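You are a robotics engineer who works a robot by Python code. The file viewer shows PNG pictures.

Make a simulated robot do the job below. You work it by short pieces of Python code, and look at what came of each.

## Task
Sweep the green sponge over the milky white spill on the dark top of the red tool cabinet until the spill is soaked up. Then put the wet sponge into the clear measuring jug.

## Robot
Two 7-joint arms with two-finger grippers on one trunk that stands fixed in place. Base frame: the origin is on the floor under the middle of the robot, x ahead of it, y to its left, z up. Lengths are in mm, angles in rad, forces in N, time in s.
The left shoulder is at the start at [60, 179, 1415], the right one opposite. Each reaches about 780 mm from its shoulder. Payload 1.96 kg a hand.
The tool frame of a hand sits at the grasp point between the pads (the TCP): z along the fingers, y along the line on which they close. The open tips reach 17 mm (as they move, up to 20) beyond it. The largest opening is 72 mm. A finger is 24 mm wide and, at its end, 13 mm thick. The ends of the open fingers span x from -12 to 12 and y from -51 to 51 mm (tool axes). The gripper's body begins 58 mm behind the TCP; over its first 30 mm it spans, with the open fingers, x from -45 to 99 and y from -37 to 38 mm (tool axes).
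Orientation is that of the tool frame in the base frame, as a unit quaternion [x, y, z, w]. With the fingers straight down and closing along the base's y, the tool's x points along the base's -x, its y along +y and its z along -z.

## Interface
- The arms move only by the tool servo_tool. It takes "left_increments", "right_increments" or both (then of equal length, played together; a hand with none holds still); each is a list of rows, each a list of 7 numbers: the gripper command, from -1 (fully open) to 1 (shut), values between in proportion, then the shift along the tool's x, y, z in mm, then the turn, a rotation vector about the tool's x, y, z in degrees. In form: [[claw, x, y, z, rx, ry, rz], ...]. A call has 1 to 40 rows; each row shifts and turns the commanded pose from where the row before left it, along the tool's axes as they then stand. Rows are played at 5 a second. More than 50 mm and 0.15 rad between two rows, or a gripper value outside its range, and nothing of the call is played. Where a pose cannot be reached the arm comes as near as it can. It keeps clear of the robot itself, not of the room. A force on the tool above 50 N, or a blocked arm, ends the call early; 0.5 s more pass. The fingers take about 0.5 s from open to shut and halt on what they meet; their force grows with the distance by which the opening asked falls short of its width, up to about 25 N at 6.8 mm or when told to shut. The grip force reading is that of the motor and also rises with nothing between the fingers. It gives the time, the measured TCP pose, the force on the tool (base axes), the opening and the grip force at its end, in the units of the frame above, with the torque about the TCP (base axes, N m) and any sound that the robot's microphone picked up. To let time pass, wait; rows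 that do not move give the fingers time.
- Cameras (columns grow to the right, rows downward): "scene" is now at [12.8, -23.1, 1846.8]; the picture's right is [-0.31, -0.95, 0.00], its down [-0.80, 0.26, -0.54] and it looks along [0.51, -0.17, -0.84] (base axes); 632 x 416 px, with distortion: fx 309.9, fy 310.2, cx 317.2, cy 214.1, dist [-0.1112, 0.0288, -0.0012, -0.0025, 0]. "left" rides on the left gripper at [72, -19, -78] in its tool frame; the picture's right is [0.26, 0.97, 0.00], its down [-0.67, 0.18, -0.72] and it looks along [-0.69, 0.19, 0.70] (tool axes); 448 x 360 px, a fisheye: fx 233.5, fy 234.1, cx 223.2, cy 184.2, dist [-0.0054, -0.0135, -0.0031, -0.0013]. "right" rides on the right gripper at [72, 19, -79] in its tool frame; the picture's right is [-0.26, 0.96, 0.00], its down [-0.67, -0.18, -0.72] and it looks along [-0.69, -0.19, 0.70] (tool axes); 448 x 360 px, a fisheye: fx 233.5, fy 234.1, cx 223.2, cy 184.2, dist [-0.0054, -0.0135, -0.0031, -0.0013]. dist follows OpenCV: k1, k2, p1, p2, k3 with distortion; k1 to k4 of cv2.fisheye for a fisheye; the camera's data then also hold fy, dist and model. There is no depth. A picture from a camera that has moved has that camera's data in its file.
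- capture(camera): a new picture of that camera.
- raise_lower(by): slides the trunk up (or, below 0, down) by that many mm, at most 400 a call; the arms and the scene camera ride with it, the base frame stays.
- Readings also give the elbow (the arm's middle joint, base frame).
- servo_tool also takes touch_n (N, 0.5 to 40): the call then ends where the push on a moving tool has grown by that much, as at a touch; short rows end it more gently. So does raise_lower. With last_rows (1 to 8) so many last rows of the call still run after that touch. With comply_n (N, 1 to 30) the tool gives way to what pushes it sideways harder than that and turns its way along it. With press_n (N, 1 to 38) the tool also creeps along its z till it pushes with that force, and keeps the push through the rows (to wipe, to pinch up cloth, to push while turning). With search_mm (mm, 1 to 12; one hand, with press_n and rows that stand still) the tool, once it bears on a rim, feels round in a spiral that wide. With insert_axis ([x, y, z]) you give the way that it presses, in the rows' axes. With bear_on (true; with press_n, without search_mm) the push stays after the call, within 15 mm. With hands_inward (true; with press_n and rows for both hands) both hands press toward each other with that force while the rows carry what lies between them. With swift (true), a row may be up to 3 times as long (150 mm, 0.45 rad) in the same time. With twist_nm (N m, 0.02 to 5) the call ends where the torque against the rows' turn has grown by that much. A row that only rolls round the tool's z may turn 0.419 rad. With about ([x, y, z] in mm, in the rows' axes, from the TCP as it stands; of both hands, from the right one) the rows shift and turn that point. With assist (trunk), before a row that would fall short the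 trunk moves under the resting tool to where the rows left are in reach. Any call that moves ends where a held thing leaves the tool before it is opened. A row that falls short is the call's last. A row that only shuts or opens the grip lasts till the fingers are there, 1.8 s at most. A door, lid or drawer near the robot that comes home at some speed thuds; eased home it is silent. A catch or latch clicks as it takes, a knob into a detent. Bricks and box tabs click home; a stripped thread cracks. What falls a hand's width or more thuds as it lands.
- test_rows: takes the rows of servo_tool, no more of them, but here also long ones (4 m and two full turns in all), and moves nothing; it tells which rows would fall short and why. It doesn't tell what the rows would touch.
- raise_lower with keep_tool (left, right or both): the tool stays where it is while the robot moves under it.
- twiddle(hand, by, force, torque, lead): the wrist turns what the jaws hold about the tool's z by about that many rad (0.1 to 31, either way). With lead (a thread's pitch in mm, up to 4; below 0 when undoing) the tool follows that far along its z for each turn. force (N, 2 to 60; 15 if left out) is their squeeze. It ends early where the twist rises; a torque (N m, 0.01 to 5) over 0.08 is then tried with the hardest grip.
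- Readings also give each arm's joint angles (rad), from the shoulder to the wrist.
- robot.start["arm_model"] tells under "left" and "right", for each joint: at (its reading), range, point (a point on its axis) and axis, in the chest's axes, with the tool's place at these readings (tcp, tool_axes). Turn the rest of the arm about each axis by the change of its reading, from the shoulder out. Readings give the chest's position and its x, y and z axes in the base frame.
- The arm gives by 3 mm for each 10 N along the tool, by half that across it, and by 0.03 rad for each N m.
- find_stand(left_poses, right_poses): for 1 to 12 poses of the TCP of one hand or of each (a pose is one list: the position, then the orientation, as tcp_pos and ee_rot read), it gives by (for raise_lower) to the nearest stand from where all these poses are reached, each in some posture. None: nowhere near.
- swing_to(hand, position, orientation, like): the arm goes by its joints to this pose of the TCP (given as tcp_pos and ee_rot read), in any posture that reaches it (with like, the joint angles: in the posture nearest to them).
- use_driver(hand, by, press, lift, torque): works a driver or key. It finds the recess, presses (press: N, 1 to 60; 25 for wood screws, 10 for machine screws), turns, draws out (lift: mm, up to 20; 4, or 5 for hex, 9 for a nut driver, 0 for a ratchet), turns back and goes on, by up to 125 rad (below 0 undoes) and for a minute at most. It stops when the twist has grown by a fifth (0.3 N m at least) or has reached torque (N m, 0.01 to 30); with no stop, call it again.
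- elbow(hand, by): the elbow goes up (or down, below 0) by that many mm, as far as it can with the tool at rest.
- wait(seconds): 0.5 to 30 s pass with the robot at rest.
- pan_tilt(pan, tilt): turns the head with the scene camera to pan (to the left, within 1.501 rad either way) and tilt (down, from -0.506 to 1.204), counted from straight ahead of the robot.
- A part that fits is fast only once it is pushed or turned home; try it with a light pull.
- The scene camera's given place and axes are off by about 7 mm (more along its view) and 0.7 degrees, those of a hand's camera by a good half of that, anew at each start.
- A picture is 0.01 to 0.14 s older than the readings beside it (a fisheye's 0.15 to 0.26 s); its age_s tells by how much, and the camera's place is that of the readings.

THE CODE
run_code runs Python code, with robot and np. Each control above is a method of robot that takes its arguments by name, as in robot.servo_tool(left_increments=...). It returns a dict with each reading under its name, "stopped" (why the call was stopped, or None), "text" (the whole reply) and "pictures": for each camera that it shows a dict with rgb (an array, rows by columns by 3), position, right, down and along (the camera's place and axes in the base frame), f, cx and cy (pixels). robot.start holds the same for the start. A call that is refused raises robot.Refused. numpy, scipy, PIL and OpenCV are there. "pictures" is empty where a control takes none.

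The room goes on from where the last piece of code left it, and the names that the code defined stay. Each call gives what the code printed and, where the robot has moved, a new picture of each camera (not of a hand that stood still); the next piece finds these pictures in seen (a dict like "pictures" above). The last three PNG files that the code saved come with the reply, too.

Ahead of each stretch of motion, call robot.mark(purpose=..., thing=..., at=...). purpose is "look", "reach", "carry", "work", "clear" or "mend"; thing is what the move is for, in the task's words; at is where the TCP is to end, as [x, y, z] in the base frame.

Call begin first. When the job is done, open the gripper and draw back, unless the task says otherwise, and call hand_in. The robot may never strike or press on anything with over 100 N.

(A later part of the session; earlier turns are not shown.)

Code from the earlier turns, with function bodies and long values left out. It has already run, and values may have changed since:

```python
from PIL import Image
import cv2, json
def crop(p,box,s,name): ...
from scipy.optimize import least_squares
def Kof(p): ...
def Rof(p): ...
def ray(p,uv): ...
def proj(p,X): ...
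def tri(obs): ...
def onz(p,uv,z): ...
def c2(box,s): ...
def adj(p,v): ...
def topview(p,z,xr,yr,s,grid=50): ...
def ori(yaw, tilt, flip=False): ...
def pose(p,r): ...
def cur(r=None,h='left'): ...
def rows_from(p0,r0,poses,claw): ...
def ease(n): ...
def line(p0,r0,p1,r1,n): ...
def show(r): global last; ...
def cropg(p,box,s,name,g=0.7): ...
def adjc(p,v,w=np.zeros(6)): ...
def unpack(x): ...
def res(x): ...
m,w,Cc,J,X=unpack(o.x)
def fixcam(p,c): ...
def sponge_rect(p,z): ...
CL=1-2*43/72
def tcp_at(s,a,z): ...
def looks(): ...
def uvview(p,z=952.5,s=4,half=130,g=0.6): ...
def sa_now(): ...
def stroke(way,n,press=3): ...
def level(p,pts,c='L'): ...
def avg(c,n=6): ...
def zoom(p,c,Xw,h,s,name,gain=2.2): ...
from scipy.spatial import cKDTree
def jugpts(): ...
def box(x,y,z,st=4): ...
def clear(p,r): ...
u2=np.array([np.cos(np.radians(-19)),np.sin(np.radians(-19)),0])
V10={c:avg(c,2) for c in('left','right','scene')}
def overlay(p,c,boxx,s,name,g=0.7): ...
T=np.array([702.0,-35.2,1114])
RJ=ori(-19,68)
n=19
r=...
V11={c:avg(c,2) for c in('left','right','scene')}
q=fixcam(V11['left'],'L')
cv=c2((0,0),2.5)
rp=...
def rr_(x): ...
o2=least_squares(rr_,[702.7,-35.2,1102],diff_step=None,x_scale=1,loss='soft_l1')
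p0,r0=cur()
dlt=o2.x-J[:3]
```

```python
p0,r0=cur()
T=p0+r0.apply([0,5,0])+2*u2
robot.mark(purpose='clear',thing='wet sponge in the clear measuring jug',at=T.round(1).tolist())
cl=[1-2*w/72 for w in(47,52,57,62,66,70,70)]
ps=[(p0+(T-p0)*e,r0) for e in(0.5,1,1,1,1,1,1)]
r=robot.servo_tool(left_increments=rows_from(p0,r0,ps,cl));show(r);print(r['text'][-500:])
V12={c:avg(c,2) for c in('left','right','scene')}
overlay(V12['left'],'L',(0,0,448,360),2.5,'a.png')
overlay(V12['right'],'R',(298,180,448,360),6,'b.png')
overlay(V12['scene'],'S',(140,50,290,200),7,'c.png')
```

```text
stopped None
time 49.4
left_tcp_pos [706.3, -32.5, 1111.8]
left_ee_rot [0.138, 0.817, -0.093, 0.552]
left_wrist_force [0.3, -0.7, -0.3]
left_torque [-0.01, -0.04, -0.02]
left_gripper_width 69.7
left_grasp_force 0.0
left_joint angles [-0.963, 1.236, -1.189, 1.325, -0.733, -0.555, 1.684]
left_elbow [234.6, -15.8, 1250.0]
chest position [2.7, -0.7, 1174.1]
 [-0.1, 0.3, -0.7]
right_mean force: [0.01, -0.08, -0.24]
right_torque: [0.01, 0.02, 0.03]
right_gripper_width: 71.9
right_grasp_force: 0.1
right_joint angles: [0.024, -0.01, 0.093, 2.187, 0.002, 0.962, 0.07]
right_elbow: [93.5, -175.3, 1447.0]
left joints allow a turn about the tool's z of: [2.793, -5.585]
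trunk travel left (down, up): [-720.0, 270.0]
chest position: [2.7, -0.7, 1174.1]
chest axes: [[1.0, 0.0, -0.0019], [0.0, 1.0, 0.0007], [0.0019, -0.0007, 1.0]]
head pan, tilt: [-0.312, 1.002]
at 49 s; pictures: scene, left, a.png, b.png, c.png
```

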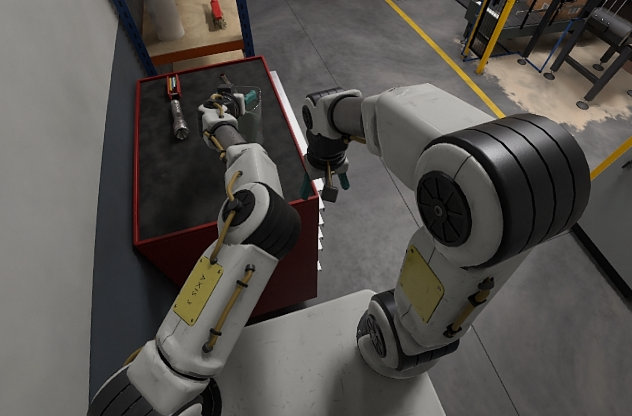

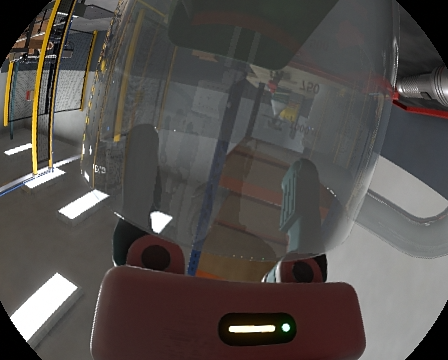

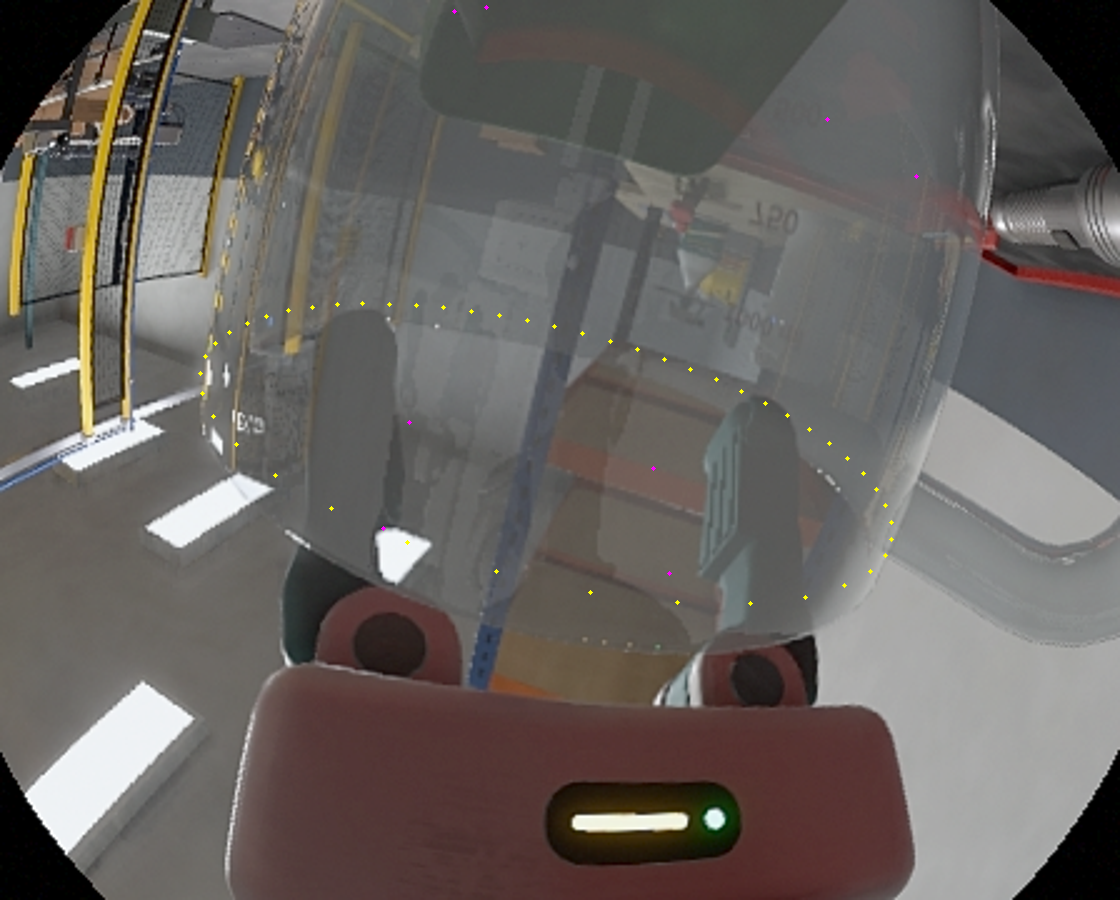

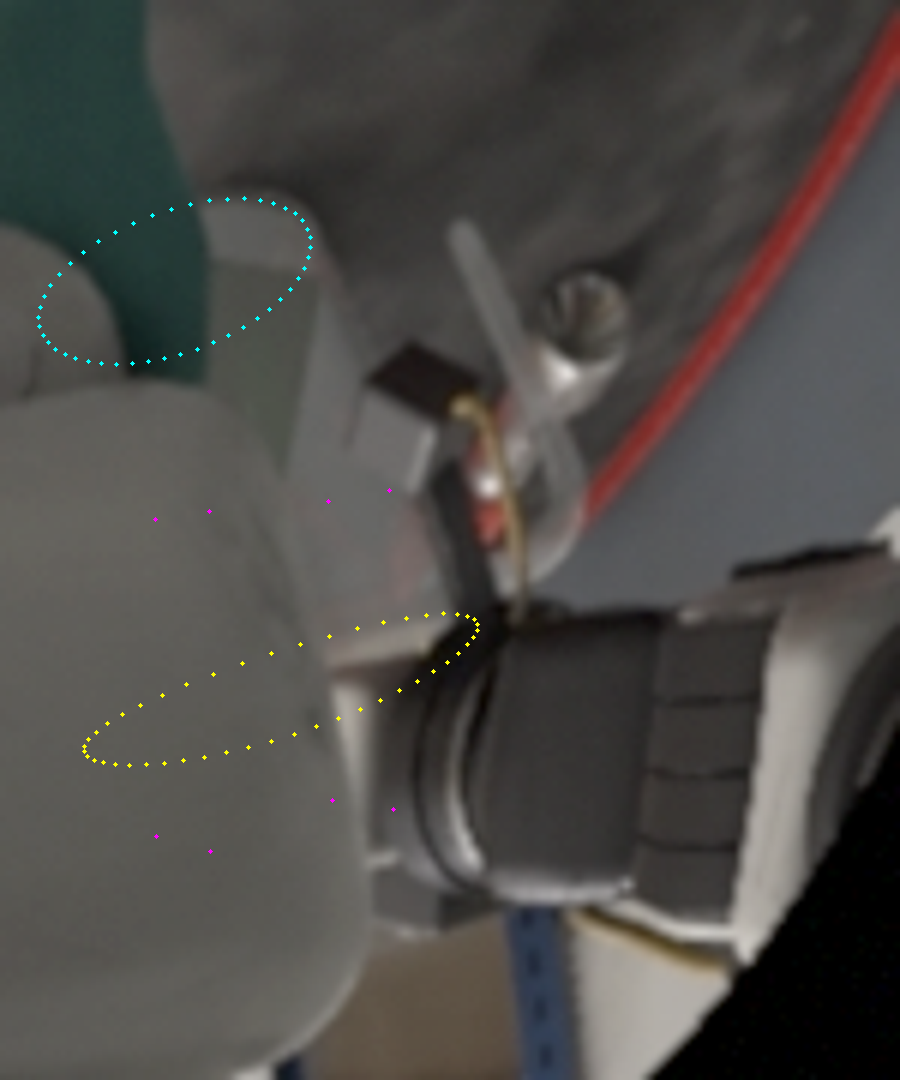

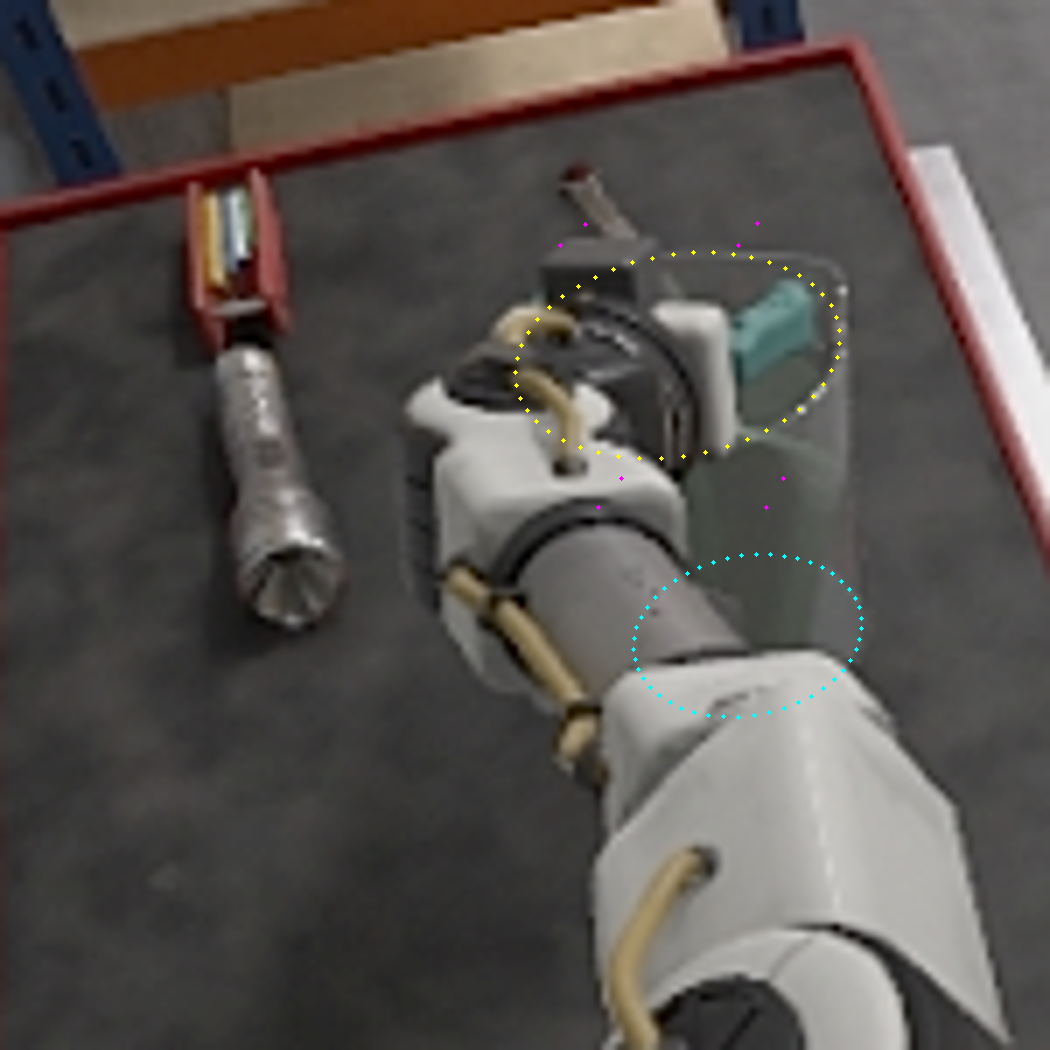

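```python
p0,r0=cur()
E=p0-85*u2+[0,0,85];M=p0-2*u2+[0,0,65]
ps=[((1-e)**2*p0+2*e*(1-e)*M+e*e*E,r0) for e in ease(8)]
for p,r_ in ps[:4]: print(p.round(),clear(p-dlt,r_))
rows=rows_from(p0,r0,ps,[1-2*70/72]*2+[-1]*6)
t=robot.test_rows(left_increments=rows)['text'];print(t)
if 'every' in t:
    robot.mark(purpose='clear',thing='clear measuring jug',at=E.round(1).tolist())
    r=robot.servo_tool(left_increments=rows);show(r)
V13={c:avg(c,2) for c in('left','right','scene')}
cropg(V13['right'],(268,90,448,330),4.5,'b.png')
cropg(V13['scene'],(120,30,330,260),4.5,'c.png')
```

```text
[ 706.  -32. 1120.] {'sponge': (8.8, 1040), 'fing': (17.5, 1097), 'open': (6.2, 1098), 'body': (9.2, 1045)}
[ 703.  -31. 1134.] {'sponge': (7.7, 1053), 'fing': (21.9, 1111), 'open': (14.1, 1112), 'body': (16.9, 1059)}
[ 697.  -29. 1150.] {'sponge': (4.3, 1070), 'fing': (34.0, 1127), 'open': (29.4, 1128), 'body': (26.4, 1075)}
[ 685.  -25. 1166.] {'sponge': (0.9, 1085), 'fing': (47.3, 1142), 'open': (44.6, 1144), 'body': (38.8, 1091)}
every row is in reach
stopped None
time 51.4
left_tcp_pos [624.8, -2.8, 1196.3]
left_ee_rot [0.139, 0.817, -0.093, 0.552]
left_wrist_force [-0.1, -0.3, -0.1]
left_torque [0.0, 0.04, -0.02]
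left_gripper_width 69.7
left_grasp_force 0.0
left_joint angles [-1.265, 0.941, -1.382, 1.756, -0.897, -0.656, 1.637]
left_elbow [159.5, -24.3, 1328.1]
chest position [1.3, -1.0, 1174.8]
at 51 s; pictures: scene, left, b.png, c.png
```

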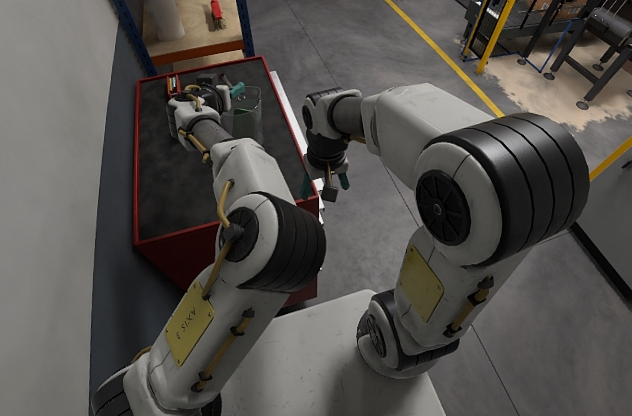

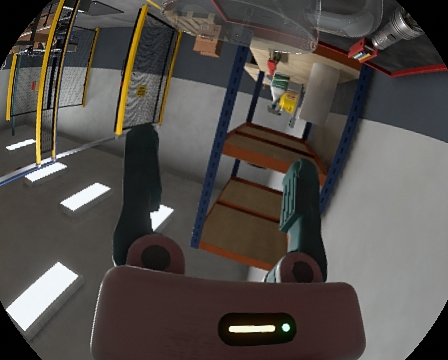

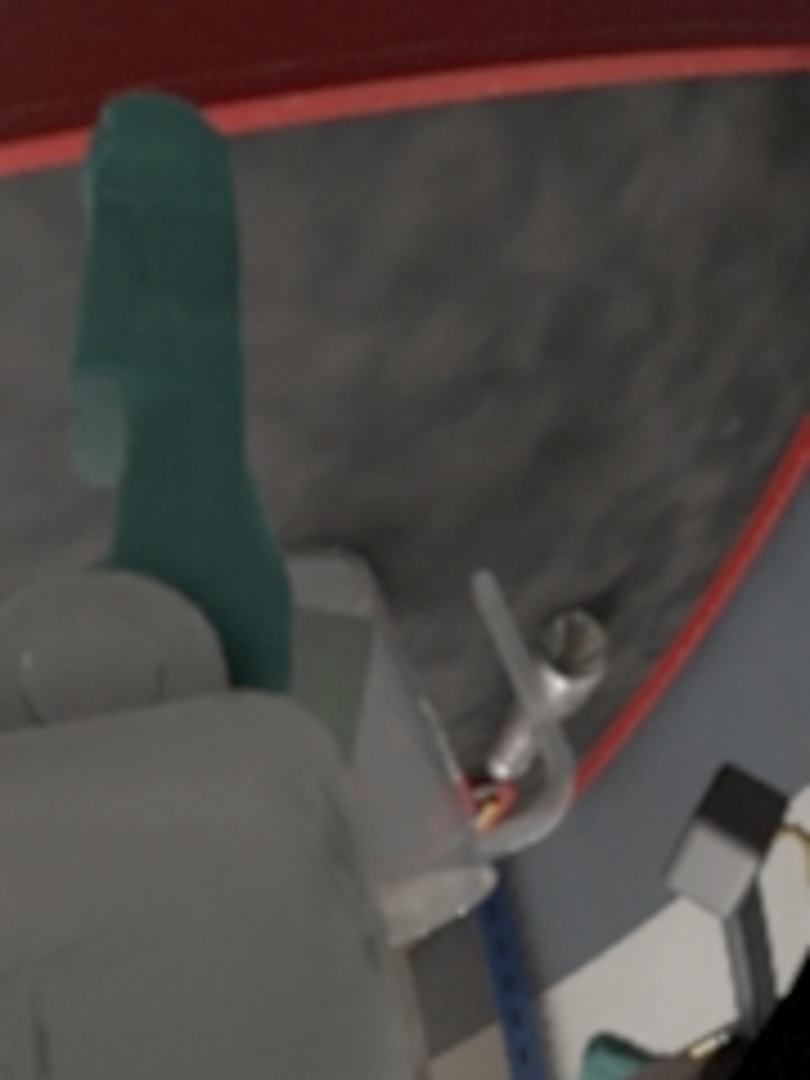

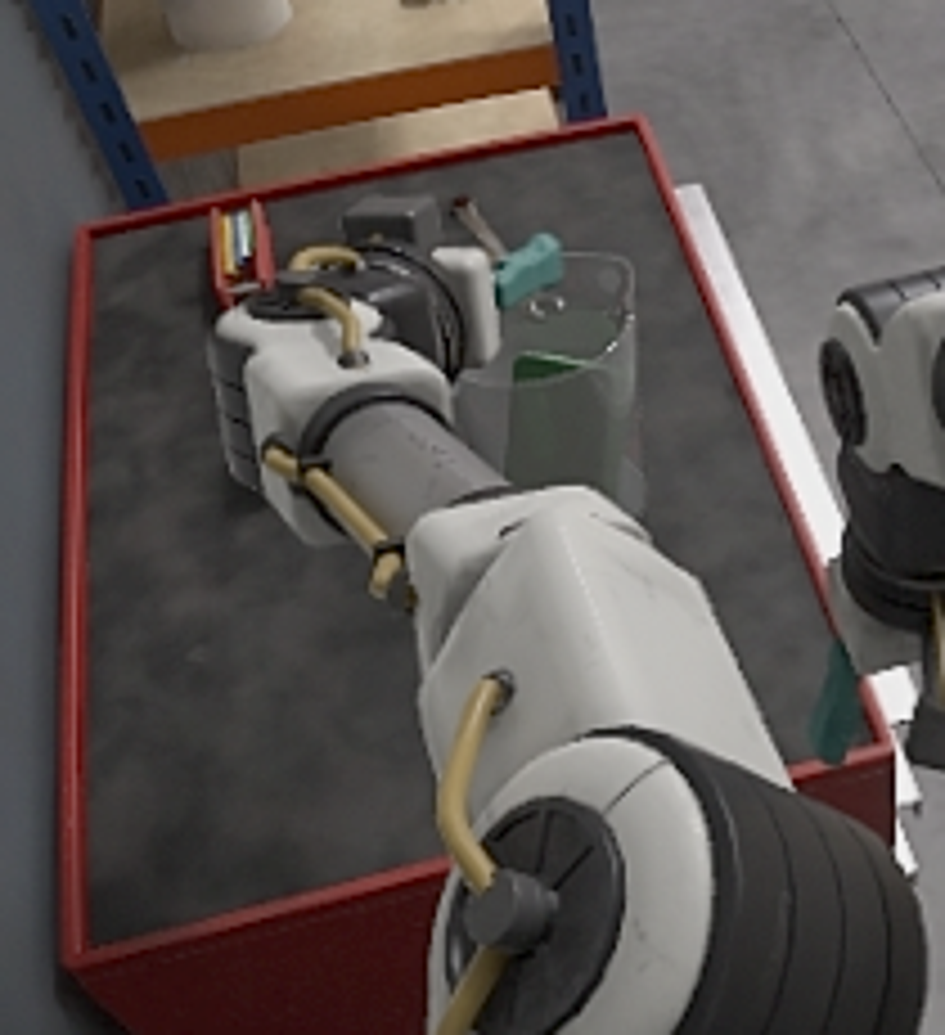

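Request:
hand_in()

```text
Handed in.
```

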